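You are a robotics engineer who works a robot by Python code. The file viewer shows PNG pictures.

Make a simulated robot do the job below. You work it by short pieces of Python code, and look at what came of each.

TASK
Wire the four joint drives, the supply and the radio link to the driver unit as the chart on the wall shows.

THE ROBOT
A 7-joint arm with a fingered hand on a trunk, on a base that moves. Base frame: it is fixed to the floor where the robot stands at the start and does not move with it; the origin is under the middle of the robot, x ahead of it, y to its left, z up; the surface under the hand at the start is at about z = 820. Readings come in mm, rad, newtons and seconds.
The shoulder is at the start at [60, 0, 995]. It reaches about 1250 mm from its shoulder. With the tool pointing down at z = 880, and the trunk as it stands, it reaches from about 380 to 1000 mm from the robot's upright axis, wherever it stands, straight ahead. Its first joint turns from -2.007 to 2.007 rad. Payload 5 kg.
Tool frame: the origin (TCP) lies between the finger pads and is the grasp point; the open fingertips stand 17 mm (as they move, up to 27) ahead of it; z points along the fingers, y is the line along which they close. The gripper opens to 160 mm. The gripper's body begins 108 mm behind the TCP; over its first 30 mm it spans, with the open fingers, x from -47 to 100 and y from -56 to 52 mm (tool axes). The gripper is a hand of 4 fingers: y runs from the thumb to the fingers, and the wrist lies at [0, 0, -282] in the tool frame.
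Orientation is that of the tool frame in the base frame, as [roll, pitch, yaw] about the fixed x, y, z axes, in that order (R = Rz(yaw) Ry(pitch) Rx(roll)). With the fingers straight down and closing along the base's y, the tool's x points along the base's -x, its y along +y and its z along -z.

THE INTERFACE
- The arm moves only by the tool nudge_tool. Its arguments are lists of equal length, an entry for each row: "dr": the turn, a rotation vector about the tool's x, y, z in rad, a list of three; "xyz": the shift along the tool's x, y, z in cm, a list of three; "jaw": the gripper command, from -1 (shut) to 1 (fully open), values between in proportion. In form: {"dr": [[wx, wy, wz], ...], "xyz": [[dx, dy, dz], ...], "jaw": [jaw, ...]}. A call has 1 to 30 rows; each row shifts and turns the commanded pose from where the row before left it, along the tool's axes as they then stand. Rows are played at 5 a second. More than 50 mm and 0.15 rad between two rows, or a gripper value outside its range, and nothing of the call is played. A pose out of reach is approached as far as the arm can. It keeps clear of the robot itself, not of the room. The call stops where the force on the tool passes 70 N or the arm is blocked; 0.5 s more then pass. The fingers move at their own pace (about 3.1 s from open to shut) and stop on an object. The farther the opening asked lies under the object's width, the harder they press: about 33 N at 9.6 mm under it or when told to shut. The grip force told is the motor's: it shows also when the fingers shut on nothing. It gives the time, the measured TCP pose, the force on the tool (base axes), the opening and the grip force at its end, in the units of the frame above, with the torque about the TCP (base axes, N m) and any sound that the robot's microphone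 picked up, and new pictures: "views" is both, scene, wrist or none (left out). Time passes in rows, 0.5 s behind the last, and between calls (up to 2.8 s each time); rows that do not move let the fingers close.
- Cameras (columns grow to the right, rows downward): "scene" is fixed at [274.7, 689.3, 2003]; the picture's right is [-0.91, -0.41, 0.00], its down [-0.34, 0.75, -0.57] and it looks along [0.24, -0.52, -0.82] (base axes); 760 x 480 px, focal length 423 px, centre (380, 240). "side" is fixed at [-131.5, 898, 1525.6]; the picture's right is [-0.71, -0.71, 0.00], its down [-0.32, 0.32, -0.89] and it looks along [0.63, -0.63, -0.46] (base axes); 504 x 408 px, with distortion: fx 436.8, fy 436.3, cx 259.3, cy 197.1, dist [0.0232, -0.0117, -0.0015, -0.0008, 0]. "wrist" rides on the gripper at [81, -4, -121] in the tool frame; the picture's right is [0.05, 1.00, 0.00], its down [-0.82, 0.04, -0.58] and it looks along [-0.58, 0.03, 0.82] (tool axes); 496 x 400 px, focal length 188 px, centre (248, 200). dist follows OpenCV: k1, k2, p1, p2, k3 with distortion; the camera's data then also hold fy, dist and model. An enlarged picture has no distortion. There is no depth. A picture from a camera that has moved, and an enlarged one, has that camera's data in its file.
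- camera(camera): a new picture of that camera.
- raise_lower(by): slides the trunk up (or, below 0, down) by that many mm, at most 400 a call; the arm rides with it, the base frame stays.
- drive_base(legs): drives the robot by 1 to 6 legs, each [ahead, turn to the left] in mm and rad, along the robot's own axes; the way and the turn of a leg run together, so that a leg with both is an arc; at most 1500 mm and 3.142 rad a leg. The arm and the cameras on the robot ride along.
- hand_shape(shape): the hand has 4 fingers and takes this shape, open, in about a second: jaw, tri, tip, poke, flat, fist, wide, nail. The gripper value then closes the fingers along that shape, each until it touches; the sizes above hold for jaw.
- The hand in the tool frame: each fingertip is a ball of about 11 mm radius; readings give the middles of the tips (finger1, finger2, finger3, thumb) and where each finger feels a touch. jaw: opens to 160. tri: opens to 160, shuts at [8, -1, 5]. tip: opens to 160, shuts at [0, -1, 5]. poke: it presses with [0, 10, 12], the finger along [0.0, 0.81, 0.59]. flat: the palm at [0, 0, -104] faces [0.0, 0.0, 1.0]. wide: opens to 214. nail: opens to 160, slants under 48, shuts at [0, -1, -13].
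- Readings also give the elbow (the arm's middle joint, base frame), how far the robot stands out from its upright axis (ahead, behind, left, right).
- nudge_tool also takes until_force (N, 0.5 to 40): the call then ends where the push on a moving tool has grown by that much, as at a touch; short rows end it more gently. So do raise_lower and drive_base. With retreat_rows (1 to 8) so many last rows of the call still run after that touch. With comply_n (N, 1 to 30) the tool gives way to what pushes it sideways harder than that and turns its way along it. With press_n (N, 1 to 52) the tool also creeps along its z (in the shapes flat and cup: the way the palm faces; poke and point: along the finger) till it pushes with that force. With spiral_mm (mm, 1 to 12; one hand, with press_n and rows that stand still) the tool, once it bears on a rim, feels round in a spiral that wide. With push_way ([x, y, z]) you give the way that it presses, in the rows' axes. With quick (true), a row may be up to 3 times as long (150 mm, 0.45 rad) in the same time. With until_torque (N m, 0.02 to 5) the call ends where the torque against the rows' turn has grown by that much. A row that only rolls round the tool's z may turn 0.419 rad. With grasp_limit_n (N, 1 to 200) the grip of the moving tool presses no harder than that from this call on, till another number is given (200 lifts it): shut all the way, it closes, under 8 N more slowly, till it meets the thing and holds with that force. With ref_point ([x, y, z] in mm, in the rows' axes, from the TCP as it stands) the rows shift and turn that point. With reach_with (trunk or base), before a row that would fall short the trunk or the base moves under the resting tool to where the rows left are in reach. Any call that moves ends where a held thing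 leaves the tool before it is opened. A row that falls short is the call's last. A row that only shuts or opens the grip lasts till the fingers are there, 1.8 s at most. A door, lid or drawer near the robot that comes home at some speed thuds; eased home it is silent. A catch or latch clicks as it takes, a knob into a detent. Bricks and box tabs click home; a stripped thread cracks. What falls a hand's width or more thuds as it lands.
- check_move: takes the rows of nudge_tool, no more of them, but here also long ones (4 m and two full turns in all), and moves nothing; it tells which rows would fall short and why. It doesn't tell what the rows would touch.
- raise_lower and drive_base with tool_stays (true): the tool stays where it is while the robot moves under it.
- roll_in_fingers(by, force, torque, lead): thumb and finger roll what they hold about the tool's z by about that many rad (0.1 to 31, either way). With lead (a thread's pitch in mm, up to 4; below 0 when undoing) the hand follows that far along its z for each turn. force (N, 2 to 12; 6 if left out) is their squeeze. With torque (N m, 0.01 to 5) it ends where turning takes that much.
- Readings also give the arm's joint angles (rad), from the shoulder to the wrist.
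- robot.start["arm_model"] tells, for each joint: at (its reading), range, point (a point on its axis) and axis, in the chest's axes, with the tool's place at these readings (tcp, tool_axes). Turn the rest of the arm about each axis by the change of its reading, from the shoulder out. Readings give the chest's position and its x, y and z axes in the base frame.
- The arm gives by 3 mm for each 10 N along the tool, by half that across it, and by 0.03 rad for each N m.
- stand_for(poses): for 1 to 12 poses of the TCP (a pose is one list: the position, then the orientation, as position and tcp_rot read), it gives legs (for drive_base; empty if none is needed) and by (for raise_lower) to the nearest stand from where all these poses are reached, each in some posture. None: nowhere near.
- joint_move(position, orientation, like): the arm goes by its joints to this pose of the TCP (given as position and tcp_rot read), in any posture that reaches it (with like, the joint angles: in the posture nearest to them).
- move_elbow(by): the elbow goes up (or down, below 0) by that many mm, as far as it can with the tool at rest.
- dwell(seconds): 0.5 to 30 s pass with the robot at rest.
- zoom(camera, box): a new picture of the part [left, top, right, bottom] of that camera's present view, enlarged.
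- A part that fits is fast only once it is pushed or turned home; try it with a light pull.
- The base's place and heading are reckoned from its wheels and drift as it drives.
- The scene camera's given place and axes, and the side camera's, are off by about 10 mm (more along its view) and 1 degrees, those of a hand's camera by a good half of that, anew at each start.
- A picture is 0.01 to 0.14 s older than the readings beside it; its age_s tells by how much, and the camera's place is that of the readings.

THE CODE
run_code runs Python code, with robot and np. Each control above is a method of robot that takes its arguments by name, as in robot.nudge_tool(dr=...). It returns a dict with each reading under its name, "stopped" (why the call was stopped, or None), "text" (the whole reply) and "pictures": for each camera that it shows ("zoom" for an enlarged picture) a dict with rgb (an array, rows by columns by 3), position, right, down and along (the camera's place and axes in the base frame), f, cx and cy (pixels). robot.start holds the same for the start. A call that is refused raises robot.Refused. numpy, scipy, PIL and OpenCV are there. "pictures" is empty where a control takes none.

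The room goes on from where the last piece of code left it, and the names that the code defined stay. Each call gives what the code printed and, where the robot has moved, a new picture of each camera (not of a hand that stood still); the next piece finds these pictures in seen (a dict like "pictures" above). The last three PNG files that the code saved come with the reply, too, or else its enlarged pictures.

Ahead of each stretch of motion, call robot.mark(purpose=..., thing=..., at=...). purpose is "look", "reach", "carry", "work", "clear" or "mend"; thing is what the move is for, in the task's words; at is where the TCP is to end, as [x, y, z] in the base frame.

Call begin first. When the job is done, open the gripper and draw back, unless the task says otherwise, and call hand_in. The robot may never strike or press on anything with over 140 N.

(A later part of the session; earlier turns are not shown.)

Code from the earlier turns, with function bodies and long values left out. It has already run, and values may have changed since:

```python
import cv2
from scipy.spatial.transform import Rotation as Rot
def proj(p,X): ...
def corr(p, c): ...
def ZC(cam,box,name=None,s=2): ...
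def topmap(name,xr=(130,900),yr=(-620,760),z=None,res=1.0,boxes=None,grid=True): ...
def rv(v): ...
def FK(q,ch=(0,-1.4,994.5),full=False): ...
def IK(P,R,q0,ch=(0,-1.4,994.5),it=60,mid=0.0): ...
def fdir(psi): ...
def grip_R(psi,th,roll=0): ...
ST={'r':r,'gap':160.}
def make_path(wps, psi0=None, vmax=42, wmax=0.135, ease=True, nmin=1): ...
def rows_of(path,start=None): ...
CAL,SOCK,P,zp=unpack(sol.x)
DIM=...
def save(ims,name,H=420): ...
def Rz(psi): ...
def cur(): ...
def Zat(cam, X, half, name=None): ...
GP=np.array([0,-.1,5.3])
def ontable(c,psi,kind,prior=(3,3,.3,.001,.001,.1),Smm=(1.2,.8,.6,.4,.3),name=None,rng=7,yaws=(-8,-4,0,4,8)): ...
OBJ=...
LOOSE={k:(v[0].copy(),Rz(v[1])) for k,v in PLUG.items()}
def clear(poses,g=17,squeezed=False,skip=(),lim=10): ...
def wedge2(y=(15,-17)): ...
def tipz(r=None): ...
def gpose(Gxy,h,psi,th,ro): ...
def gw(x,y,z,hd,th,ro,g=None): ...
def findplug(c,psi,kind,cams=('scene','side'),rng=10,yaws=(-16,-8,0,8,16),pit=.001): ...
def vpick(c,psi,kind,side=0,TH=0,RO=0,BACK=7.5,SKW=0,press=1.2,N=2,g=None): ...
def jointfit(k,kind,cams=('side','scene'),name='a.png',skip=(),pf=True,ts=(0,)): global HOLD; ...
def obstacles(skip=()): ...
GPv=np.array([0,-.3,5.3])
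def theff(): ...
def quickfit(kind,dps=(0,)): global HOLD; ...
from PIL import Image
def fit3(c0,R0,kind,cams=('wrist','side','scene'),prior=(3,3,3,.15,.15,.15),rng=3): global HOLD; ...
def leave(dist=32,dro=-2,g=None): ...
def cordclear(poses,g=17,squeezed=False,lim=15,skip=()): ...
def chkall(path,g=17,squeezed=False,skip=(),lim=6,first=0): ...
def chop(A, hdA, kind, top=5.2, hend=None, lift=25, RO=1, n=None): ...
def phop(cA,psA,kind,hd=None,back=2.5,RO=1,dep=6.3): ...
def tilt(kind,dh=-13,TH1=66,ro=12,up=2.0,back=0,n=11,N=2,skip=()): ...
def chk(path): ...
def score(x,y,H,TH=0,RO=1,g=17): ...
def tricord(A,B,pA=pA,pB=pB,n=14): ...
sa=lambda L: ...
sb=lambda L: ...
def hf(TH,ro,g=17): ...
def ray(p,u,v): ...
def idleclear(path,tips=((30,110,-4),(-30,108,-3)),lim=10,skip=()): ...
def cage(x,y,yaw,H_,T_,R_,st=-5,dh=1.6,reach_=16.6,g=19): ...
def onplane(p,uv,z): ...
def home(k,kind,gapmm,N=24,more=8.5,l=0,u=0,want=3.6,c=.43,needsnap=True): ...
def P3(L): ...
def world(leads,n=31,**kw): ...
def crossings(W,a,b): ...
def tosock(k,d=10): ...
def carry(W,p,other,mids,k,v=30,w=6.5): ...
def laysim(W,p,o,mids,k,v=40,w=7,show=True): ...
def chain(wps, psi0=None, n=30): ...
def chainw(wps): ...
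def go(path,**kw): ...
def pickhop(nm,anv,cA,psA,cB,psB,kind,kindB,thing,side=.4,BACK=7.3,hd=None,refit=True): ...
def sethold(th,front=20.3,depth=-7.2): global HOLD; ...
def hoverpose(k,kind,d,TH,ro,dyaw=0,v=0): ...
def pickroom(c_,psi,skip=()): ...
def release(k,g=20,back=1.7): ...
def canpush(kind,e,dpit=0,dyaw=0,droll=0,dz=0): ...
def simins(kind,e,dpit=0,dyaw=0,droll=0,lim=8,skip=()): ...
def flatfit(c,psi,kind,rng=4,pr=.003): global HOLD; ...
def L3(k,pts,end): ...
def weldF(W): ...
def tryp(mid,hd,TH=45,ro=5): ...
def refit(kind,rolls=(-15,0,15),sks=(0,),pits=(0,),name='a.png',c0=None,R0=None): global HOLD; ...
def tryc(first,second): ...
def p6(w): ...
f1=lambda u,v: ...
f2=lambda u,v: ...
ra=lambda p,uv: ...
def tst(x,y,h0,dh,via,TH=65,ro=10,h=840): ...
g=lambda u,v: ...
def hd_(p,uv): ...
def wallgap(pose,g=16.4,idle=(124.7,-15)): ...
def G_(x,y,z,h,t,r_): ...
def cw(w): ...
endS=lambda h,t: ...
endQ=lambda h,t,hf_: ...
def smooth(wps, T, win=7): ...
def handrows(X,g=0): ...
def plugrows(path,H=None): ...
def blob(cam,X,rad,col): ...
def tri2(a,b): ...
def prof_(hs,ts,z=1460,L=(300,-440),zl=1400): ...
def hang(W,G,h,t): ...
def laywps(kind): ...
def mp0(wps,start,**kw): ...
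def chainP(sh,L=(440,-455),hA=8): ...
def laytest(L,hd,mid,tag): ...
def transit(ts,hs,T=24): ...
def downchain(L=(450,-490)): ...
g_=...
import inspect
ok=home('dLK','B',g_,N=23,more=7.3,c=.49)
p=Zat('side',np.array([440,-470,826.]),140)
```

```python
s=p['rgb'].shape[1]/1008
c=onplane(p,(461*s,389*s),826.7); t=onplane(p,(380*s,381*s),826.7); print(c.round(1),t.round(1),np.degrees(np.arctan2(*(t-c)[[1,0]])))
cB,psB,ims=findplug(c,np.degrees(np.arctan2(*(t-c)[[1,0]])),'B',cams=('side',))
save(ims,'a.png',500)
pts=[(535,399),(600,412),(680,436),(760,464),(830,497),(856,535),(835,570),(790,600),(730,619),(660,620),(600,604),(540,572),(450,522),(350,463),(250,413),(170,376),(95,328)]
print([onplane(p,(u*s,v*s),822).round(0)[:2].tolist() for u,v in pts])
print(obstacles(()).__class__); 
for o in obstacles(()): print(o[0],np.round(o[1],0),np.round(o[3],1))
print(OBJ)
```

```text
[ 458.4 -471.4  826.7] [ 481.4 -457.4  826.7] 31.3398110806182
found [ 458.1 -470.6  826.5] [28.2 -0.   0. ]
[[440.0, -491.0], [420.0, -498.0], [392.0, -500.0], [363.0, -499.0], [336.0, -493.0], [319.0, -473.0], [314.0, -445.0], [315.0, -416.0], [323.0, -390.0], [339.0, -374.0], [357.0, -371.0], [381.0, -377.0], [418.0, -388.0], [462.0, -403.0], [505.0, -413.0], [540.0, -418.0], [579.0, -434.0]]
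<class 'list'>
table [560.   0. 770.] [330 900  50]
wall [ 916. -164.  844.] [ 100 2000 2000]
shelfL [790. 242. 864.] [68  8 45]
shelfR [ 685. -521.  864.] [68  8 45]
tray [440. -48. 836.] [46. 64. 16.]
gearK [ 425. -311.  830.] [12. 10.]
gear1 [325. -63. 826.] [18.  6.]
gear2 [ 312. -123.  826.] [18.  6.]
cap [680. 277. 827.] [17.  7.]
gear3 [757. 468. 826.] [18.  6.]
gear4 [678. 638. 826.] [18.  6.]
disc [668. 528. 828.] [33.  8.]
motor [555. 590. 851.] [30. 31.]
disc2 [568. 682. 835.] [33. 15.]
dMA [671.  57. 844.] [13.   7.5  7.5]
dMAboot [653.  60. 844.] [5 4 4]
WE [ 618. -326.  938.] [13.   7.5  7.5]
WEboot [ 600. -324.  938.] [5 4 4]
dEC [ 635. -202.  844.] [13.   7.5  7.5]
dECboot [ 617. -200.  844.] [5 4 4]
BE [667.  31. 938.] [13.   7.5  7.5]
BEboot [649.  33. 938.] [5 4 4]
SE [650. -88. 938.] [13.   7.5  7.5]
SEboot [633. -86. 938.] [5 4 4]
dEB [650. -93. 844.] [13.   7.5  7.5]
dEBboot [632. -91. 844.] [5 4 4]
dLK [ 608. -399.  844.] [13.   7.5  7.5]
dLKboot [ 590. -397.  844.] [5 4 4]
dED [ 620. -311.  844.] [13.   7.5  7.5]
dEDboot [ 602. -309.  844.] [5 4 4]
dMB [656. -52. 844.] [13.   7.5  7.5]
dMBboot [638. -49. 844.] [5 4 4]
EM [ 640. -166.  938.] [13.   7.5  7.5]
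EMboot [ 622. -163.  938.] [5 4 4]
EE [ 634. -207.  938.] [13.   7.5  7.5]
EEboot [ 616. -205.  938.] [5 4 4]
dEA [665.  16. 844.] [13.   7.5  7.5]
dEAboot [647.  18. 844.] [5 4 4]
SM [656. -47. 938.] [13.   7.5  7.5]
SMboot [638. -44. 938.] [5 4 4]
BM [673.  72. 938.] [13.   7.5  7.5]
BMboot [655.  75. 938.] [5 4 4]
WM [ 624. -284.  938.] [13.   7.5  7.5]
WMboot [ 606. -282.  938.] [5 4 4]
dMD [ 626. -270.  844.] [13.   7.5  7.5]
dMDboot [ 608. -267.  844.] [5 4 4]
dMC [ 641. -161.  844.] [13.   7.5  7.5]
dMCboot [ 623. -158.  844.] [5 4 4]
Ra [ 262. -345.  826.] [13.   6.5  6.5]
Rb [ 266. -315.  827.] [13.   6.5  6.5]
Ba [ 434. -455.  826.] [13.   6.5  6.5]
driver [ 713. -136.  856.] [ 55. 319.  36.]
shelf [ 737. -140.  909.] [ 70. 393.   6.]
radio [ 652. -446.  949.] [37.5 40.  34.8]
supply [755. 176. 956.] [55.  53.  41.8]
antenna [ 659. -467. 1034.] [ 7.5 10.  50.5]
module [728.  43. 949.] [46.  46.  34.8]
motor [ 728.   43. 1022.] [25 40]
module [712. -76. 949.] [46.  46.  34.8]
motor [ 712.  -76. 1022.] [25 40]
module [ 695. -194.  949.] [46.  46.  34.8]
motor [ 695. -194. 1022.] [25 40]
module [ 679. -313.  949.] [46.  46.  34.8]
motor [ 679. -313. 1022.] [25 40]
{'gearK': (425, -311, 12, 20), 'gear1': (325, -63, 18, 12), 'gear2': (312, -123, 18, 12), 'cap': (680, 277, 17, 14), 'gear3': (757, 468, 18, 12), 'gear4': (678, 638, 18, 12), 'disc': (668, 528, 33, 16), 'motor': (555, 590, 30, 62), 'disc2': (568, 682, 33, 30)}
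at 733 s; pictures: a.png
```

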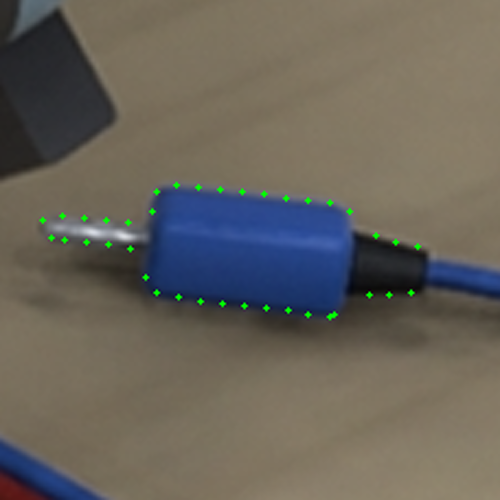

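```python
LOOSE['Ba']=(cB,Rz(psB))
ST['cmd']=cur()
G0=cB-fdir(psB)*7
appr=[leave(30,0,18),gw(520,-425,905,2,28,7,17),gw(G0[0]+8,G0[1]+3,885,psB-4,5,2,16.4),gw(G0[0],G0[1],862,psB,0,1,16.4)]
path=make_path(appr); chkall(path,g=18,skip=('dLK',)); print(chk(path))
E=(478,-571)
seq=appr+[gw(G0[0],G0[1],833,psB,0,1,5),gw(E[0],E[1],845,-8,0,1,5),gw(E[0],E[1],827,-8,0,-15,5),gw(E[0],E[1],828,-8,30,-15,5),gw(E[0],E[1],828,-8,60,-15,5),gw(520,-520,900,-8,56,0,5),gw(572,-435,938,-8,50,10,5),gw(597,-438,938,-8,50,10,5)]
print(cw(seq))
print(robot.check_move(**rows_of([(w[0],grip_R(*w[1:4]),5) for w in seq],ST['cmd']))['text'][:600])
```

```text
11 rows {'dLKboot/ttip': 2.9} {'W2up/tprox': -4.6, 'W2up/tMCP': -7.3, 'W2up/tmid': -2.6}
every row is in reach
would fall short: row 9, 10 (row 9: the arm would meet the robot's body; short by 2.0 mm and 0.367 rad; another posture of the arm reaches the last pose; with r
every row is in reach
fingertips at the last pose, as now bent (base frame): [[588.0, -552.0, 992.0], [595.0, -458.0, 941.0], [546.0, -556.0, 950.0], [599.0, -416.0, 935.0]]
at 733 s; pictures: scene, wrist, side
```

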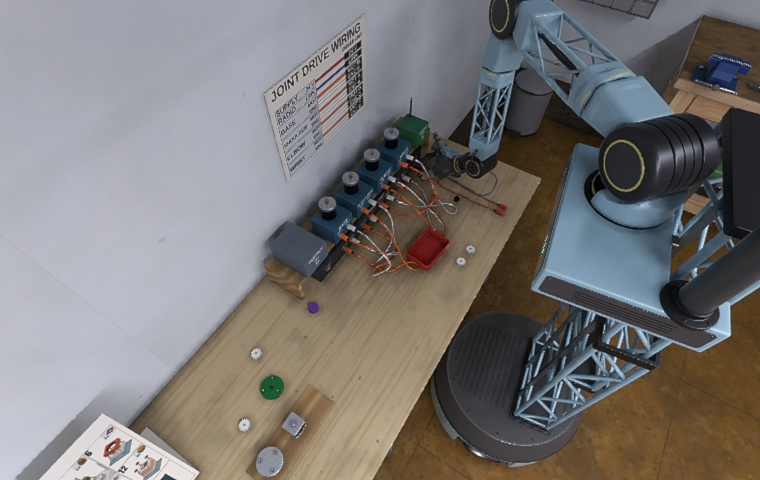

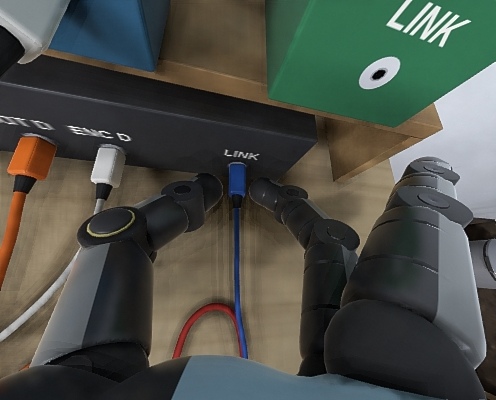

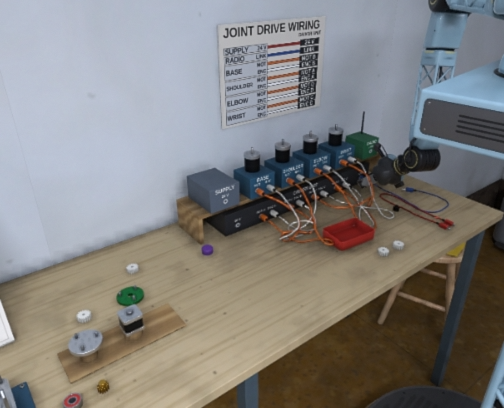

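```python
for E in ((478,-571),(510,-575),(450,-568)):
  for TH1 in (45,52,60):
    seq=appr+[gw(G0[0],G0[1],833,psB,0,1,5),gw(E[0],E[1],845,-8,0,1,5),gw(E[0],E[1],827,-8,0,-15,5),gw(E[0],E[1],828,-8,TH1/2,-15,5),gw(E[0],E[1],828,-8,TH1,-15,5),gw(520,-520,900,-8,TH1-8,5,5),gw(572,-435,938,-8,TH1-12,12,5),gw(597,-438,938,-8,TH1-12,12,5)]
    print(E,TH1,cw(seq)[:130])
```

```text
(478, -571) 45 would fall short: row 9 (row 9: the arm would meet the robot's body; short by 1.0 mm and 0.105 rad; another posture of the arm rea
(478, -571) 52 would fall short: row 9, 10 (row 9: the arm would meet the robot's body; short by 1.0 mm and 0.209 rad; another posture of the arm
(478, -571) 60 would fall short: row 9, 10 (row 9: the arm would meet the robot's body; short by 2.0 mm and 0.367 rad; another posture of the arm
(510, -575) 45 every row is in reach
(510, -575) 52 would fall short: row 9, 10 (row 9: the arm would meet the robot's body; short by 1.0 mm and 0.14 rad; another posture of the arm 
(510, -575) 60 would fall short: row 9, 10 (row 9: the arm would meet the robot's body; short by 2.0 mm and 0.297 rad; another posture of the arm
(450, -568) 45 would fall short: row 9 (row 9: the arm would meet the robot's body; short by 1.0 mm and 0.175 rad; another posture of the arm rea
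(450, -568) 52 would fall short: row 9, 10 (row 9: the arm would meet the robot's body; short by 1.0 mm and 0.279 rad; another posture of the arm
(450, -568) 60 would fall short: row 9, 10 (row 9: the arm would meet the robot's body; short by 2.0 mm and 0.436 rad; another posture of the arm
at 733 s; pictures: scene, wrist, side
```

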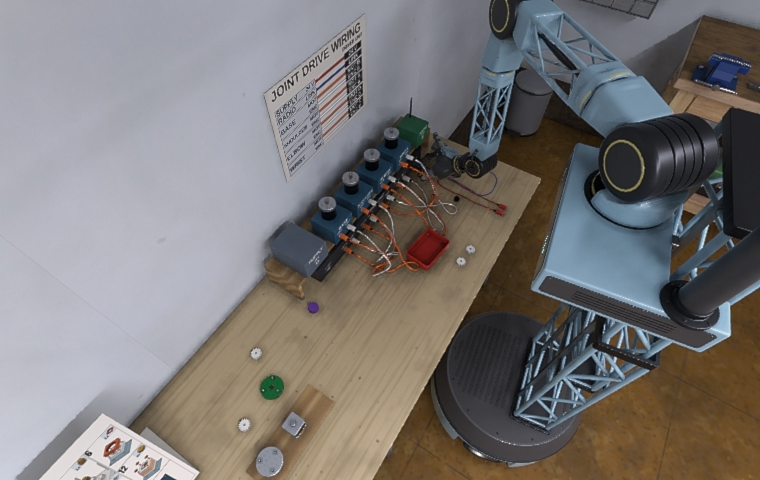

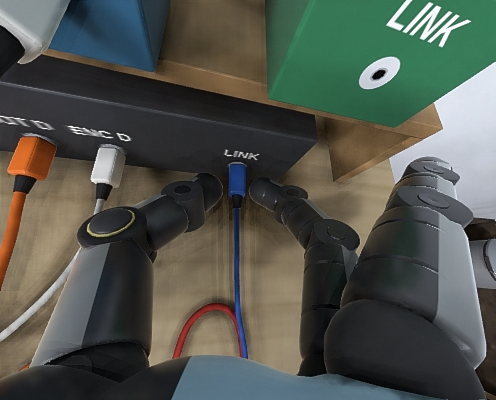

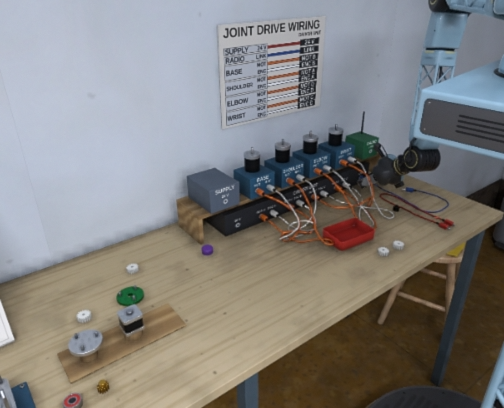

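```python
def mkseq(E,TH1,ro=-15,hd=-8):
    return appr+[gw(G0[0],G0[1],833,psB,0,1,5),gw(E[0],E[1],845,hd,0,1,5),gw(E[0],E[1],827,hd,0,ro,5),gw(E[0],E[1],828,hd,TH1/2,ro,5),gw(E[0],E[1],828,hd,TH1,ro,5),gw(540,-520,900,-8,TH1-8,5,5),gw(572,-435,938,-8,TH1-12,12,5),gw(597,-438,938,-8,TH1-12,12,5)]
seq=mkseq((478,-571),60)
for i in range(3):
    print(robot.check_move(**rows_of([(w[0],grip_R(*w[1:4]),5) for w in seq],ST['cmd']))['text'][:330].replace('\n',' | '))
    print(robot.check_move(**rows_of([(w[0],grip_R(*w[1:4]),w[4]) for w in seq],ST['cmd']))['text'][:330].replace('\n',' | '))
```

```text
every row is in reach | fingertips at the last pose, as now bent (base frame): [[589.0, -550.0, 996.0], [595.0, -458.0, 942.0], [545.0, -556.0, 955.0], [599.0, -416.0, 934.0]]
would fall short: row 9, 10 (row 9: the arm would meet the robot's body; short by 2.0 mm and 0.367 rad; another posture of the arm reaches the last pose; with reach_with the robot looks for a place from which the rows are in reach) | fingertips at the last pose, as now bent (base frame): [[589.0, -550.0, 996.0], [595.0, -458.0, 94
every row is in reach | fingertips at the last pose, as now bent (base frame): [[589.0, -550.0, 996.0], [595.0, -458.0, 942.0], [545.0, -556.0, 955.0], [599.0, -416.0, 934.0]]
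would fall short: row 9, 10 (row 9: the arm would meet the robot's body; short by 2.0 mm and 0.367 rad; another posture of the arm reaches the last pose; with reach_with the robot looks for a place from which the rows are in reach) | fingertips at the last pose, as now bent (base frame): [[589.0, -550.0, 996.0], [595.0, -458.0, 94
every row is in reach | fingertips at the last pose, as now bent (base frame): [[589.0, -550.0, 996.0], [595.0, -458.0, 942.0], [545.0, -556.0, 955.0], [599.0, -416.0, 934.0]]
would fall short: row 9, 10 (row 9: the arm would meet the robot's body; short by 2.0 mm and 0.367 rad; another posture of the arm reaches the last pose; with reach_with the robot looks for a place from which the rows are in reach) | fingertips at the last pose, as now bent (base frame): [[589.0, -550.0, 996.0], [595.0, -458.0, 94
at 733 s; pictures: scene, wrist, side
```

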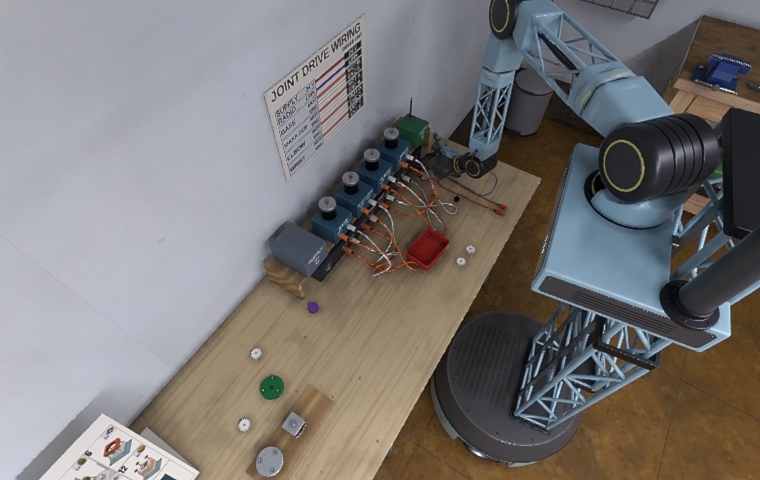

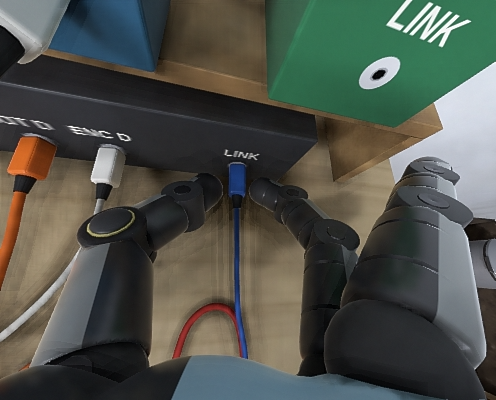

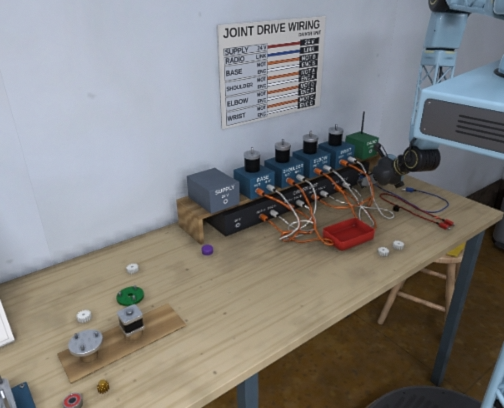

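```python
def mkseq(E,TH1,ro=-15,hd=-8,dh=0,th2=None):
    th2=TH1-12 if th2 is None else th2
    return appr+[gw(G0[0],G0[1],833,psB,0,1,16.4),gw(G0[0],G0[1],833,psB,0,1,5),gw(E[0],E[1],845,hd,0,1,5),gw(E[0],E[1],827,hd,0,ro,5),gw(E[0],E[1],828,hd+dh/2,TH1/2,ro,5),gw(E[0],E[1],828,hd+dh,TH1,ro,5),gw(540,-520,900,-8+dh/2,TH1-8,5,5),gw(572,-435,938,-8,th2,12,5),gw(597,-438,938,-8,th2,12,5)]
for E in ((478,-571),(510,-575),(535,-579)):
  for dh in (0,-12):
    print(E,dh,[(TH1,cw(mkseq(E,TH1,dh=dh))[:24]) for TH1 in (48,54,60)])
```

```text
(478, -571) 0 [(48, 'would fall short: row 10'), (54, 'would fall short: row 10'), (60, 'would fall short: row 10')]
(478, -571) -12 [(48, 'would fall short: row 10'), (54, 'would fall short: row 10'), (60, 'would fall short: row 10')]
(510, -575) 0 [(48, 'would fall short: row 10'), (54, 'would fall short: row 10'), (60, 'would fall short: row 10')]
(510, -575) -12 [(48, 'every row is in reach'), (54, 'would fall short: row 10'), (60, 'would fall short: row 10')]
(535, -579) 0 [(48, 'every row is in reach'), (54, 'would fall short: row 10'), (60, 'would fall short: row 10')]
(535, -579) -12 [(48, 'every row is in reach'), (54, 'would fall short: row 10'), (60, 'would fall short: row 10')]
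at 733 s; pictures: scene, wrist, side
```

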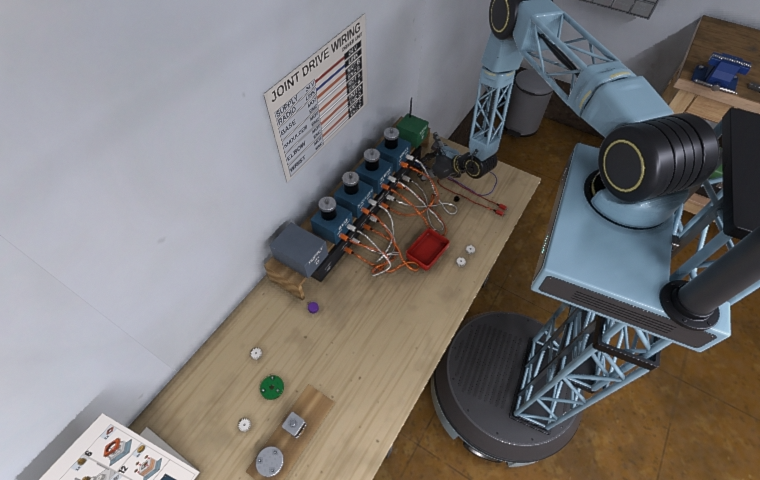

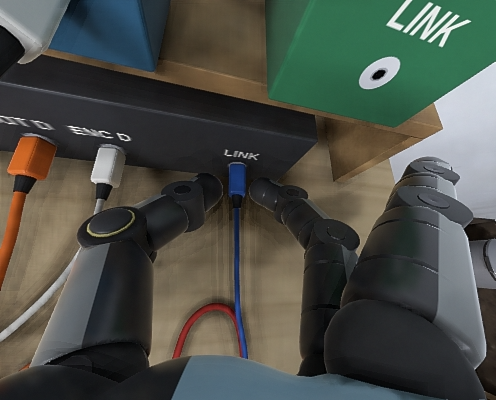

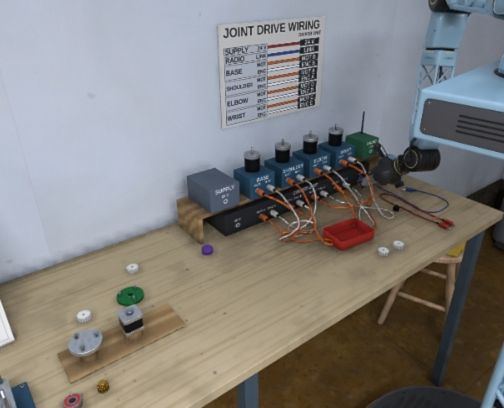

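```python
import types
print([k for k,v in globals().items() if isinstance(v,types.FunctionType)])
print(robot.start['arm_model'])
print({k:v for k,v in ST['r'].items() if k not in ('text','pictures')})
```

```text
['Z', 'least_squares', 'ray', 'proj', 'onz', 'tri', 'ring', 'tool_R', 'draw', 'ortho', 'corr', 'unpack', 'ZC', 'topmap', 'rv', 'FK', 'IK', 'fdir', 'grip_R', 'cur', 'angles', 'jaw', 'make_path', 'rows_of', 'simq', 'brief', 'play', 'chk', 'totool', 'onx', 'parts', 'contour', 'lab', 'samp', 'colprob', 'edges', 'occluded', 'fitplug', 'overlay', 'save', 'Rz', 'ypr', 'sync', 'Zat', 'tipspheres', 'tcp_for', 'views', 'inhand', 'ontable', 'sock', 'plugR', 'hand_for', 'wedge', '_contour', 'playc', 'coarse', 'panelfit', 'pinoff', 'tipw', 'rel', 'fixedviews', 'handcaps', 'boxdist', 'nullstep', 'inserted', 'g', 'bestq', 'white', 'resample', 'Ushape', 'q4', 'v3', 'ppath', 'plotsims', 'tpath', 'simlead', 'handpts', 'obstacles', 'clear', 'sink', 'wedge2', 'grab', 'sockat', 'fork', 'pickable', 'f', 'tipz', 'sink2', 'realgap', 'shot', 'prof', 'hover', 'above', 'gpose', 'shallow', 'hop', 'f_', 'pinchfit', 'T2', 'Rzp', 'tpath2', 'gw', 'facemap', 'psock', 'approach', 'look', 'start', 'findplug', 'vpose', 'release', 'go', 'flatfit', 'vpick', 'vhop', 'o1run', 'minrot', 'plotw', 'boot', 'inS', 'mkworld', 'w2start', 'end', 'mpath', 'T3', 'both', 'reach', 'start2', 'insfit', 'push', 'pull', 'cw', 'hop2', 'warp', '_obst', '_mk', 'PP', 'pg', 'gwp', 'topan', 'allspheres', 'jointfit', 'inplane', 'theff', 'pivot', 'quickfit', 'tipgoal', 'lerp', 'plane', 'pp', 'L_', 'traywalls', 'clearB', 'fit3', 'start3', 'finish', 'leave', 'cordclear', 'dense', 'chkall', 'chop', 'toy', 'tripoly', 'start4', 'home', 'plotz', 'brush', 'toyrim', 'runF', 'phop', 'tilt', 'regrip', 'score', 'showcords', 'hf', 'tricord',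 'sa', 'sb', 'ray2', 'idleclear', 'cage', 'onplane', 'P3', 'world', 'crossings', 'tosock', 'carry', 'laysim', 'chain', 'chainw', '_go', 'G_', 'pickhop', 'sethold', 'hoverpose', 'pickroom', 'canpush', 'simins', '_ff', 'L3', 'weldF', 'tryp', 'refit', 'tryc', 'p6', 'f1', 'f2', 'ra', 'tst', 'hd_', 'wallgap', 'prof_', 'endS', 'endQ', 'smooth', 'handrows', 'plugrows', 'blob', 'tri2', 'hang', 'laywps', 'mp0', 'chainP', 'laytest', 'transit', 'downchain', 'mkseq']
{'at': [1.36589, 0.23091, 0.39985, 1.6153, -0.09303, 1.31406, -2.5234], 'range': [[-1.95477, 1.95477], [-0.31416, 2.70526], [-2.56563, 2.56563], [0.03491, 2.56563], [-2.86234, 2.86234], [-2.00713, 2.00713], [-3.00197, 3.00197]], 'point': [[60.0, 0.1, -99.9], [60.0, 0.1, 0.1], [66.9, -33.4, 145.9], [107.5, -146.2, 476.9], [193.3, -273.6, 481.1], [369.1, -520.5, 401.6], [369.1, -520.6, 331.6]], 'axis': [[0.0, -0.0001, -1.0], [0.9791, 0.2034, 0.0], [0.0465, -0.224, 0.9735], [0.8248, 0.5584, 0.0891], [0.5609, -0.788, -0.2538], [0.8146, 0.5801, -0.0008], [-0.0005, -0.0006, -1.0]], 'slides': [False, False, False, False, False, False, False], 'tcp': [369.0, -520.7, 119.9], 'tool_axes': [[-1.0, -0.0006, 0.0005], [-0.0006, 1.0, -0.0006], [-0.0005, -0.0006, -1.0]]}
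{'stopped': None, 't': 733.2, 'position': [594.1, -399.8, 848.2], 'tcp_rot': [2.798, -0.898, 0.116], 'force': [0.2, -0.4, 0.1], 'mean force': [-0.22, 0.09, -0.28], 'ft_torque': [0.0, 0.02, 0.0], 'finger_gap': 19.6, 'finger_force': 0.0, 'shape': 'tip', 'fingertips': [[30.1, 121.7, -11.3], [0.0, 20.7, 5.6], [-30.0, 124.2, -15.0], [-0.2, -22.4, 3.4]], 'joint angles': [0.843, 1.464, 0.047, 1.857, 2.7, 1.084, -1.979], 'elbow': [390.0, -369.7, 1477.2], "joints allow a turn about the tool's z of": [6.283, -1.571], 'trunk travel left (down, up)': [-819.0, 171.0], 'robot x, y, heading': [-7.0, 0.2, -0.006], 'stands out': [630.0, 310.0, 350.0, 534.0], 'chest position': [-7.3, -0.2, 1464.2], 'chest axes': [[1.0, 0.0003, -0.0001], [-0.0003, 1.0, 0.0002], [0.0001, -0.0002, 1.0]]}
at 733 s; pictures: none, as the robot has not moved
```

```python
seq=mkseq((490,-573),60,dh=-5)
ch=np.array(ST['r']['chest position']); q=np.array(ST['r']['joint angles'])
def qchain(seq,q,ch,n=8,show=True,mid=0.0,a0=None):
    prev=(*cur(),) if a0 is None else a0; out=[]
    for w in seq:
        P1,R1=w[0],grip_R(*w[1:4]); dw=Rot.from_matrix(prev[1].T@R1).as_rotvec()
        for t in np.linspace(0,1,n+1)[1:]:
            q,e=IK(prev[0]+(P1-prev[0])*t,prev[1]@rv(dw*t),q,ch,it=25,mid=mid)
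        prev=(P1,R1); el=FK(q,ch,True)[2][3]; out.append(np.r_[q,e,el])
        if show: print(np.round(w[1:4]),q.round(2),'%.3f'%e,el.round(0))
    return np.array(out)
o=qchain(seq,q,ch)
print('flipped at the hover')
q2=o[3,:7].copy(); q2[4]-=np.pi; q2[5]*=-1; q2[6]+=np.pi*(1 if q2[6]<0 else -1)
o2=qchain(seq[3:],q2,ch,a0=(seq[3][0],grip_R(*seq[3][1:4])))
```

```text
[-9. 53. 12.] [ 0.86  1.44  0.04  1.93  2.69  1.13 -1.99] 0.000 [ 382. -377. 1488.]
[ 2 28  7] [ 0.87  1.17 -0.01  1.97  2.45  0.51 -1.81] 0.000 [ 361. -364. 1617.]
[24.  5.  2.] [ 1.19  1.23  0.36  1.78  1.98 -0.28 -1.93] 0.000 [ 246. -444. 1593.]
[28.  0.  1.] [ 1.15  1.27  0.35  1.72  1.97 -0.36 -1.96] 0.000 [ 265. -441. 1572.]
[28.  0.  1.] [ 1.13  1.32  0.32  1.68  1.95 -0.34 -1.95] 0.000 [ 274. -442. 1547.]
[28.  0.  1.] [ 1.13  1.32  0.32  1.68  1.95 -0.34 -1.95] 0.000 [ 274. -442. 1547.]
[-8  0  1] [ 1.18  1.39  0.4   1.4   2.25 -0.53 -1.72] 0.000 [ 256. -455. 1515.]
[ -8   0 -15] [ 1.33  1.57  0.64  1.14  2.42 -0.85 -2.08] 0.000 [ 194. -479. 1428.]
[-10.  30. -15.] [ 1.68  1.65  0.79  1.43  2.39 -0.35 -2.23] 0.000 [  29. -496. 1394.]
[-13  60 -15] [ 1.95  2.05  1.02  1.49  2.67 -0.2  -2.99] 0.308 [ -75. -415. 1215.]
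[-10.  52.   5.] [ 1.79  1.67  0.8   1.81  2.81  0.35 -2.99] 0.000 [ -23. -489. 1385.]
[-8 48 12] [ 1.46  1.42  0.6   2.01  2.86  0.68 -2.76] 0.004 [ 132. -493. 1504.]
[-8 48 12] [ 1.37  1.39  0.57  1.97  2.86  0.68 -2.66] 0.001 [ 173. -483. 1518.]
flipped at the hover
[28.  0.  1.] [ 1.15  1.27  0.35  1.72 -1.17  0.36  1.18] 0.000 [ 265. -441. 1572.]
[28.  0.  1.] [ 1.13  1.32  0.32  1.68 -1.19  0.34  1.19] 0.000 [ 274. -442. 1547.]
[28.  0.  1.] [ 1.13  1.32  0.32  1.68 -1.19  0.34  1.19] 0.000 [ 274. -442. 1547.]
[-8  0  1] [ 1.18  1.39  0.4   1.4  -0.89  0.53  1.42] 0.000 [ 256. -455. 1515.]
[ -8   0 -15] [ 1.33  1.57  0.64  1.14 -0.73  0.85  1.06] 0.000 [ 194. -479. 1428.]
[-10.  30. -15.] [ 1.68  1.65  0.79  1.43 -0.76  0.35  0.91] 0.000 [  29. -496. 1394.]
[-13  60 -15] [ 1.95  2.05  1.02  1.49 -0.47  0.2   0.15] 0.309 [ -75. -415. 1215.]
[-10.  52.   5.] [ 1.8   1.69  0.82  1.81 -0.28 -0.34  0.08] 0.000 [ -30. -487. 1377.]
[-8 48 12] [ 1.62  1.55  0.76  2.01 -0.12 -0.64  0.03] 0.000 [  58. -501. 1444.]
[-8 48 12] [ 1.57  1.55  0.78  1.97 -0.09 -0.63  0.03] 0.000 [  82. -500. 1444.]
at 733 s; pictures: none, as the robot has not moved
```

```python
for rmid in (-8,-14,-20):
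    appr=[leave(30,0,18),gw(540,-415,900,-4,36,rmid*.25,17),gw(490,-445,915,8,20,rmid,17),gw(G0[0]+6,G0[1]+2,893,psB-5,4,rmid*.45,16.4),gw(G0[0],G0[1],862,psB,0,1,16.4)]
    print(rmid); seq=mkseq((490,-573),60,dh=-5)
    o=qchain(seq,q,ch,show=False); print(o[[1,2,3,4,8,9,10,13]].round(2)[:,[0,1,2,3,4,5,6,7,8,9,10]])
    path=make_path(appr); chkall(path,g=18,skip=('dLK',),lim=12); print(chk(path)); print(cw(seq))
    full=path+[(w[0],grip_R(*w[1:4]),w[4]) for w in seq[5:]]; print(len(full),chk(full))
```

```text
-8
[[   0.98    1.23    0.08    1.93    2.29    0.58   -1.61    0.    323.99 -401.34 1592.39]
 [   0.98    1.16    0.02    1.79    1.17    0.38   -0.66    0.    316.79 -393.86 1626.18]
 [   0.69    1.21   -0.26    1.71    0.91    0.42   -0.5     0.    416.02 -315.63 1603.74]
 [   0.68    1.24   -0.23    1.72    0.92    0.26   -0.57    0.    423.82 -314.54 1584.31]
 [   0.71    1.53   -0.5     1.14    0.94    0.93    0.18    0.    418.54 -341.97 1447.29]
 [   1.08    1.42   -0.08    1.43    1.41    0.65   -0.57    0.    286.38 -442.1  1496.34]
 [   1.4     1.58    0.18    1.48    1.79    0.87   -1.23    0.    144.81 -490.11 1415.26]
 [   1.      1.25    0.17    1.97    2.69    0.83   -2.09    0.    323.7  -404.6  1582.37]]
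13 rows {'table/tnail': 9.1, 'table/ttip': 11.2, 'dLKboot/ftip': 6.6, 'dLKboot/ttip': 2.9, 'driver/tnail': 10.6} {'W2up/tprox': -4.7, 'W2up/tMCP': -7.3, 'W2up/tmid': -2.7}
every row is in reach
every row is in reach
22 every row is in reach
-14
[[   1.      1.23    0.09    1.92    2.24    0.57   -1.57    0.    316.35 -406.75 1591.29]
 [   0.93    1.18   -0.06    1.72    1.07    0.55   -0.49    0.    335.13 -386.02 1613.63]
 [   0.69    1.22   -0.27    1.68    0.85    0.49   -0.43    0.    416.96 -317.24 1597.5 ]
 [   0.7     1.24   -0.21    1.72    0.87    0.25   -0.54    0.    419.44 -319.14 1585.64]
 [   0.72    1.52   -0.48    1.14    0.92    0.92    0.19    0.    415.49 -345.32 1449.68]
 [   1.1     1.42   -0.04    1.43    1.37    0.62   -0.56    0.    276.91 -446.94 1496.98]
 [   1.44    1.59    0.23    1.48    1.75    0.83   -1.24    0.    127.29 -492.7  1411.56]
 [   1.03    1.25    0.21    1.97    2.7     0.82   -2.13    0.    310.11 -414.25 1579.28]]
14 rows {'table/tnail': 9.1, 'table/ttip': 11.2, 'dLKboot/ftip': 6.6, 'dLKboot/ttip': 2.9, 'driver/tnail': 10.6} {'W2up/tprox': -4.7, 'W2up/tMCP': -7.3, 'W2up/tmid': -2.7}
every row is in reach
every row is in reach
23 every row is in reach
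-20
[[   1.02    1.23    0.1     1.91    2.18    0.55   -1.52    0.    308.68 -412.04 1589.9 ]
 [   0.92    1.22   -0.1     1.64    0.98    0.7    -0.37    0.    341.6  -387.32 1596.97]
 [   0.7     1.23   -0.28    1.64    0.79    0.56   -0.37    0.    416.44 -320.5  1590.95]
 [   0.71    1.24   -0.19    1.72    0.83    0.24   -0.5     0.    415.67 -323.02 1586.68]
 [   0.73    1.52   -0.46    1.14    0.89    0.91    0.2     0.    412.55 -348.47 1451.85]
 [   1.12    1.42   -0.01    1.43    1.34    0.6    -0.55    0.    267.86 -451.34 1497.27]
 [   1.48    1.6     0.28    1.48    1.71    0.79   -1.25    0.    109.64 -494.54 1406.98]
 [   1.07    1.26    0.25    1.97    2.71    0.8    -2.18    0.    296.73 -423.24 1575.68]]
15 rows {'table/tnail': 9.1, 'table/ttip': 11.2, 'dLKboot/ftip': 6.7, 'dLKboot/ttip': 2.9, 'driver/tnail': 10.6} {'W2up/tprox': -4.7, 'W2up/tMCP': -7.3, 'W2up/tmid': -2.7}
every row is in reach
every row is in reach
24 every row is in reach
at 733 s; pictures: scene, wrist, side
```

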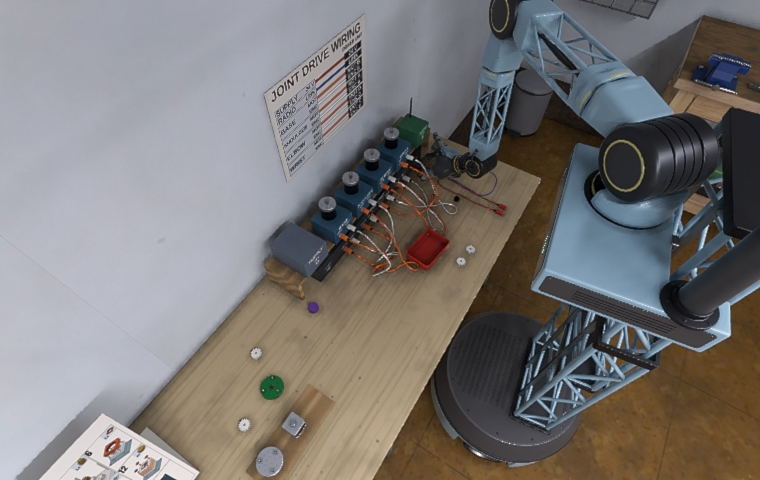

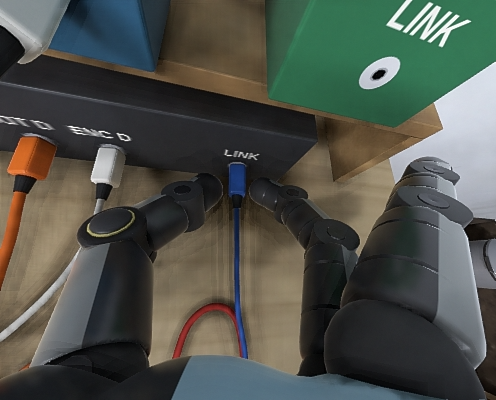

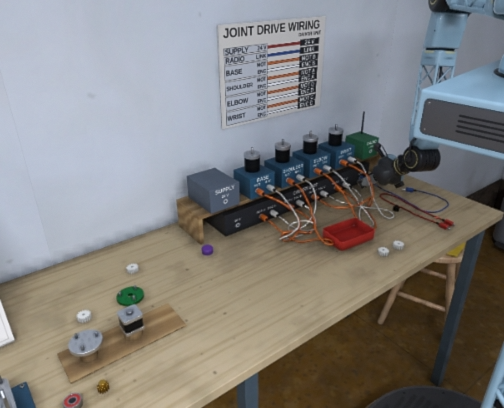

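```python
rmid=-8
appr=[leave(30,0,18),gw(540,-418,898,-4,36,rmid*.25,17),gw(490,-447,908,8,20,rmid,17),gw(G0[0]+6,G0[1]+2,888,psB-5,4,rmid*.45,16.4),gw(G0[0],G0[1],862,psB,0,1,16.4)]
path=make_path(appr); chkall(path,g=18,skip=('dLK',),lim=12); print(cw(mkseq((490,-573),60,dh=-5)))
robot.mark(purpose='reach',thing='second plug of the blue lead',at=[round(G0[0]),round(G0[1]),838])
r=go(path)
cB,psB,im=ontable(cB,psB,'B'); save([im],'a.png',450)
Image.fromarray(ZC('wrist',[0,0,496,400])['rgb']).save('b.png')
```

```text
13 rows {'table/tnail': 9.1, 'table/ttip': 11.2, 'dLKboot/ftip': 6.6, 'dLKboot/ttip': 2.9, 'driver/tnail': 10.6} {'W2up/tprox': -4.5, 'W2up/tMCP': -7.2, 'W2up/tmid': -2.5}
every row is in reach
13 rows: every row is in reach
t 736.8 P [ 451.3 -473.3  868. ] ang [28.1  0.1  0.8] F [0.0, -0.1, 0.4] T [0.0, 0.02, 0.03] gap 17.6 grip 0.1 stop None
    fingertips: [[29.8, 123.2, -13.1], [0.2, 18.4, 5.5], [-30.0, 124.2, -15.0], [0.6, -20.7, 4.1]]
    joint angles: [0.707, 1.236, -0.197, 1.728, 0.831, 0.25, -0.508]
    elbow: [418.7, -321.4, 1590.2]
    joints allow a turn about the tool's z of: [3.84, -4.189]
    off aim [-0.07 -1.02  0.27] [ 0.11 -0.12 -0.08]
on table [ 457.27 -474.44  825.79] [28.5 -0.   0. ]
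at 737 s; pictures: scene, wrist, side, a.png, b.png
```

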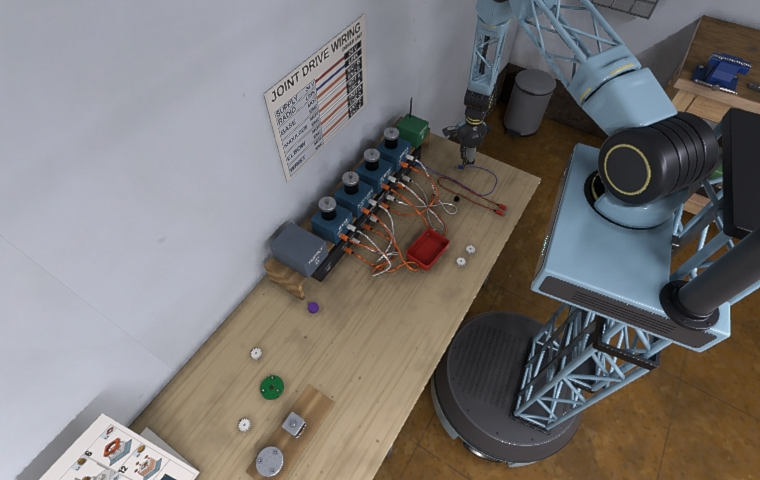

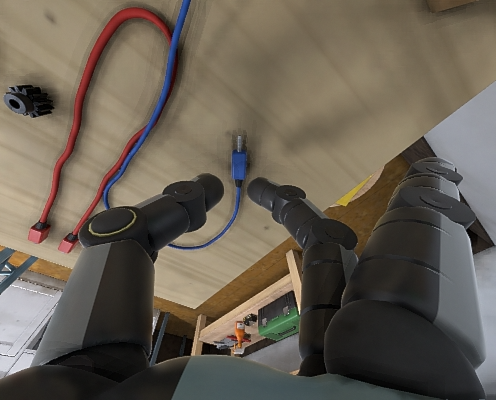

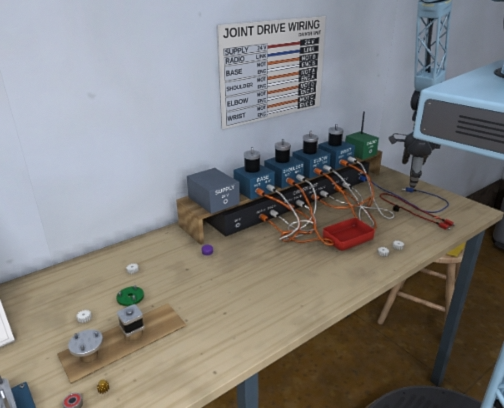

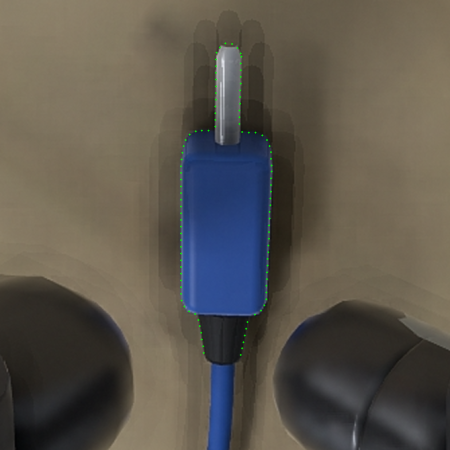

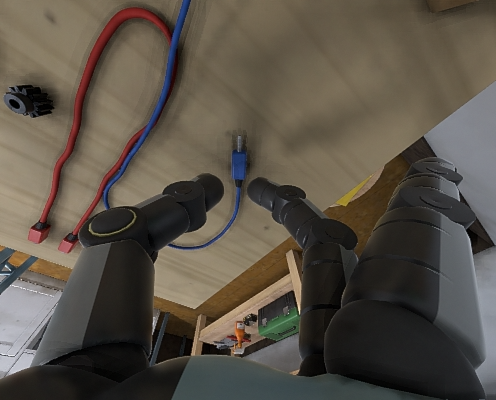

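```python
def edgefit(xs,y0f,z=820.2,w=9,box=None,name='a.png'):
    # the bench's right edge, from the hand camera
    X=np.array([[x,y0f(x),z] for x in xs]); base=corr(ST['wpic'],CAL['wrist']); uv=proj(base,X); lo=uv.min(0)-22; hi=uv.max(0)+22
    c=(lo+hi)/2; hv=max((hi-lo)[1]/2,(hi-lo)[0]/2*400/496,34); hu=hv*496/400; c=np.clip(c,[hu,hv],[496-hu,400-hv])
    p=ZC('wrist',[int(round(v)) for v in (c[0]-hu,c[1]-hv,c[0]+hu,c[1]+hv)]); I=p['rgb'].astype(np.float32); out=[]; im=p['rgb'].copy()
    for x in xs:
        ys=y0f(x)+np.arange(-w,w,.1); Q=np.array([[x,y,z] for y in ys]); u=(proj(p,Q)-.5).astype(np.float32)
        C=cv2.remap(I,u[None,:,0],u[None,:,1],cv2.INTER_LINEAR)[0]; d=np.linalg.norm(C[6:]-C[:-6],axis=1); i=d.argmax()+3
        out.append((x,ys[i],d.max())); cv2.circle(im,tuple(int(v) for v in u[i]+.5),1,(0,255,0),-1)
    out=np.array(out); k=np.polyfit(out[:,0],out[:,1],1)
    for _ in range(3): m=np.abs(np.polyval(k,out[:,0])-out[:,1])<max(.4,1.5*np.median(np.abs(np.polyval(k,out[:,0])-out[:,1]))); k=np.polyfit(out[m,0],out[m,1],1)
    print('edge: heading %.2f, y at mid %.2f (x %.0f), n %d/%d'%(np.degrees(np.arctan(k[0])),np.polyval(k,np.mean(xs)),np.mean(xs),m.sum(),len(xs))); return k,im,out
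base=corr(ST['wpic'],CAL['wrist'])
print([onplane(base,uv,820.2).round(1) for uv in ((494,86),(425,135),(380,168),(330,205),(285,240),(196,308))])
```

```text
[array([ 614.7, -614.5,  820.2]), array([ 564.8, -604.6,  820.2]), array([ 523.1, -597.4,  820.2]), array([ 464.5, -587.8,  820.2]), array([ 393.9, -578.5,  820.2]), array([ 171.4, -547. ,  820.2])]
at 737 s; pictures: none, as the robot has not moved
```

```python
k,im,out=edgefit(np.arange(470,566,6.),lambda x:-587.8-(x-464.5)*.166,z=819.5); save([im],'b.png',450)
KE=k; hdE=-8.0
robot.mark(purpose='reach',thing='second plug of the blue lead',at=[round(cB[0]-6),round(cB[1]-3),838])
ST['pitched']=None
cc,RR,im1=vpick(cB,psB,'B',side=.4,RO=1,BACK=7)
save([im1,im],'a.png',450)
print(ST['r']['finger_gap'],ST['r']['finger_force'],ST['r']['force'])
```

```text
edge: heading -8.24, y at mid -597.54 (x 515), n 14/16
9 rows: every row is in reach
t 739.4 P [ 450.1 -476.   839.1] ang [28.6  0.1  0.5] F [-0.5, 2.3, 5.8] T [0.21, 0.11, -0.01] gap 10.2 grip 1.6 stop None
    mean force: [-1.09, 1.23, 6.14]
    fingertips: [[30.0, 116.7, -7.8], [0.2, 14.3, 5.7], [-30.6, 116.1, -8.8], [0.3, -19.0, 4.5]]
    touch: [-, [0.1, 5.5, 6.6], -, [-0.5, -19.6, 16.4]]
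    joint angles: [0.723, 1.292, -0.185, 1.679, 0.824, 0.243, -0.511]
    elbow: [416.3, -330.5, 1560.4]
    joints allow a turn about the tool's z of: [3.84, -4.189]
    off aim [0.29 0.95 1.41] [0.44 0.05 0.18]
   tip heights f1 26.8 f2 12.2 f3 27.6 thumb 13.0
plug [ 457.8 -471.1  825.3] [28.3 -0.  -0.1] tool c [ 7.98 -1.09 12.65] h by touch [1.0, 11.9]
   over top: finger 0.2 thumb 2.0 | from front: 20.9 21.1
10.2 1.6 [-0.5, 2.3, 5.8]
at 739 s; pictures: scene, wrist, side, b.png, a.png
```

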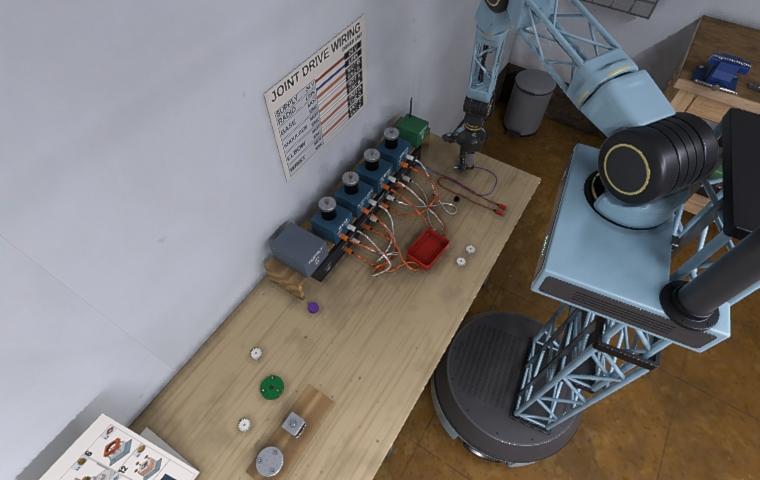

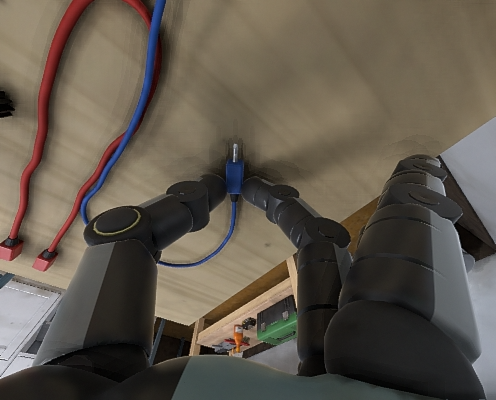

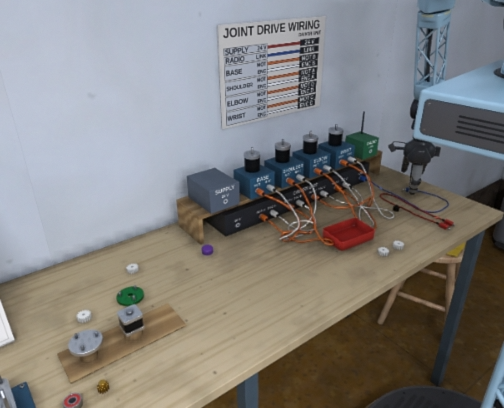

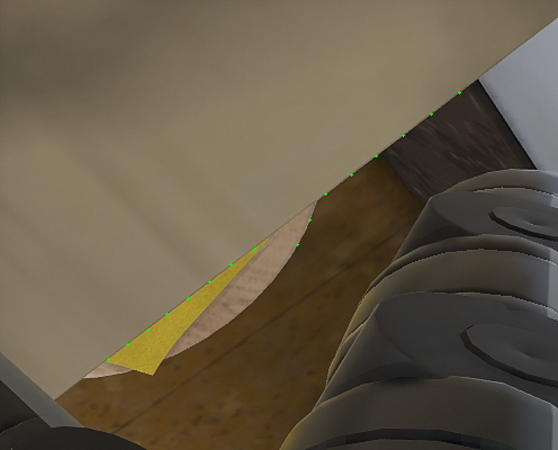

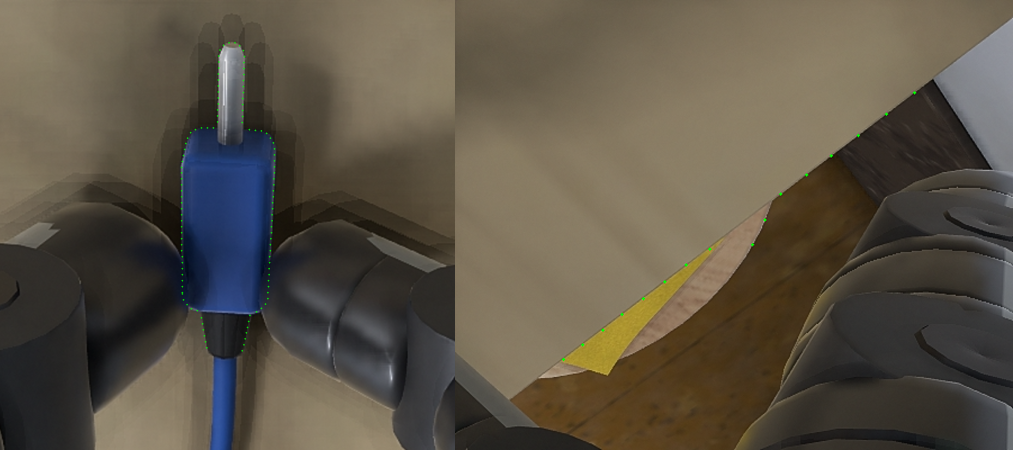

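```python
ims=[]
for z in (820.2,819.2):
    k2,im,out=edgefit(np.r_[np.arange(452,490,4.),np.arange(552,600,5.)],lambda x:np.polyval(KE,x),z=z,w=6); print(z,np.polyval(k2,490),np.polyval(KE,490))
print(out.round(1).tolist()); save([im],'a.png',600)
```

```text
edge: heading -8.01, y at mid -594.52 (x 522), n 14/20
820.2 -589.9819315030869 -593.9146281861188
edge: heading -8.04, y at mid -595.59 (x 522), n 14/20
819.2 -591.0356496206776 -593.9146281861188
[[452.0, -588.4, 3.4], [456.0, -587.4, 4.6], [460.0, -585.7, 3.3], [464.0, -587.2, 66.6], [468.0, -587.9, 50.5], [472.0, -588.4, 80.4], [476.0, -589.2, 59.3], [480.0, -589.7, 63.6], [484.0, -590.1, 78.7], [488.0, -590.8, 90.3], [552.0, -608.3, 75.6], [557.0, -600.5, 66.1], [562.0, -601.2, 72.7], [567.0, -601.9, 71.0], [572.0, -602.7, 72.6], [577.0, -603.4, 62.9], [582.0, -603.9, 60.1], [587.0, -604.7, 55.8], [592.0, -604.3, 193.1], [597.0, -615.1, 0.0]]
at 739 s; pictures: a.png
```

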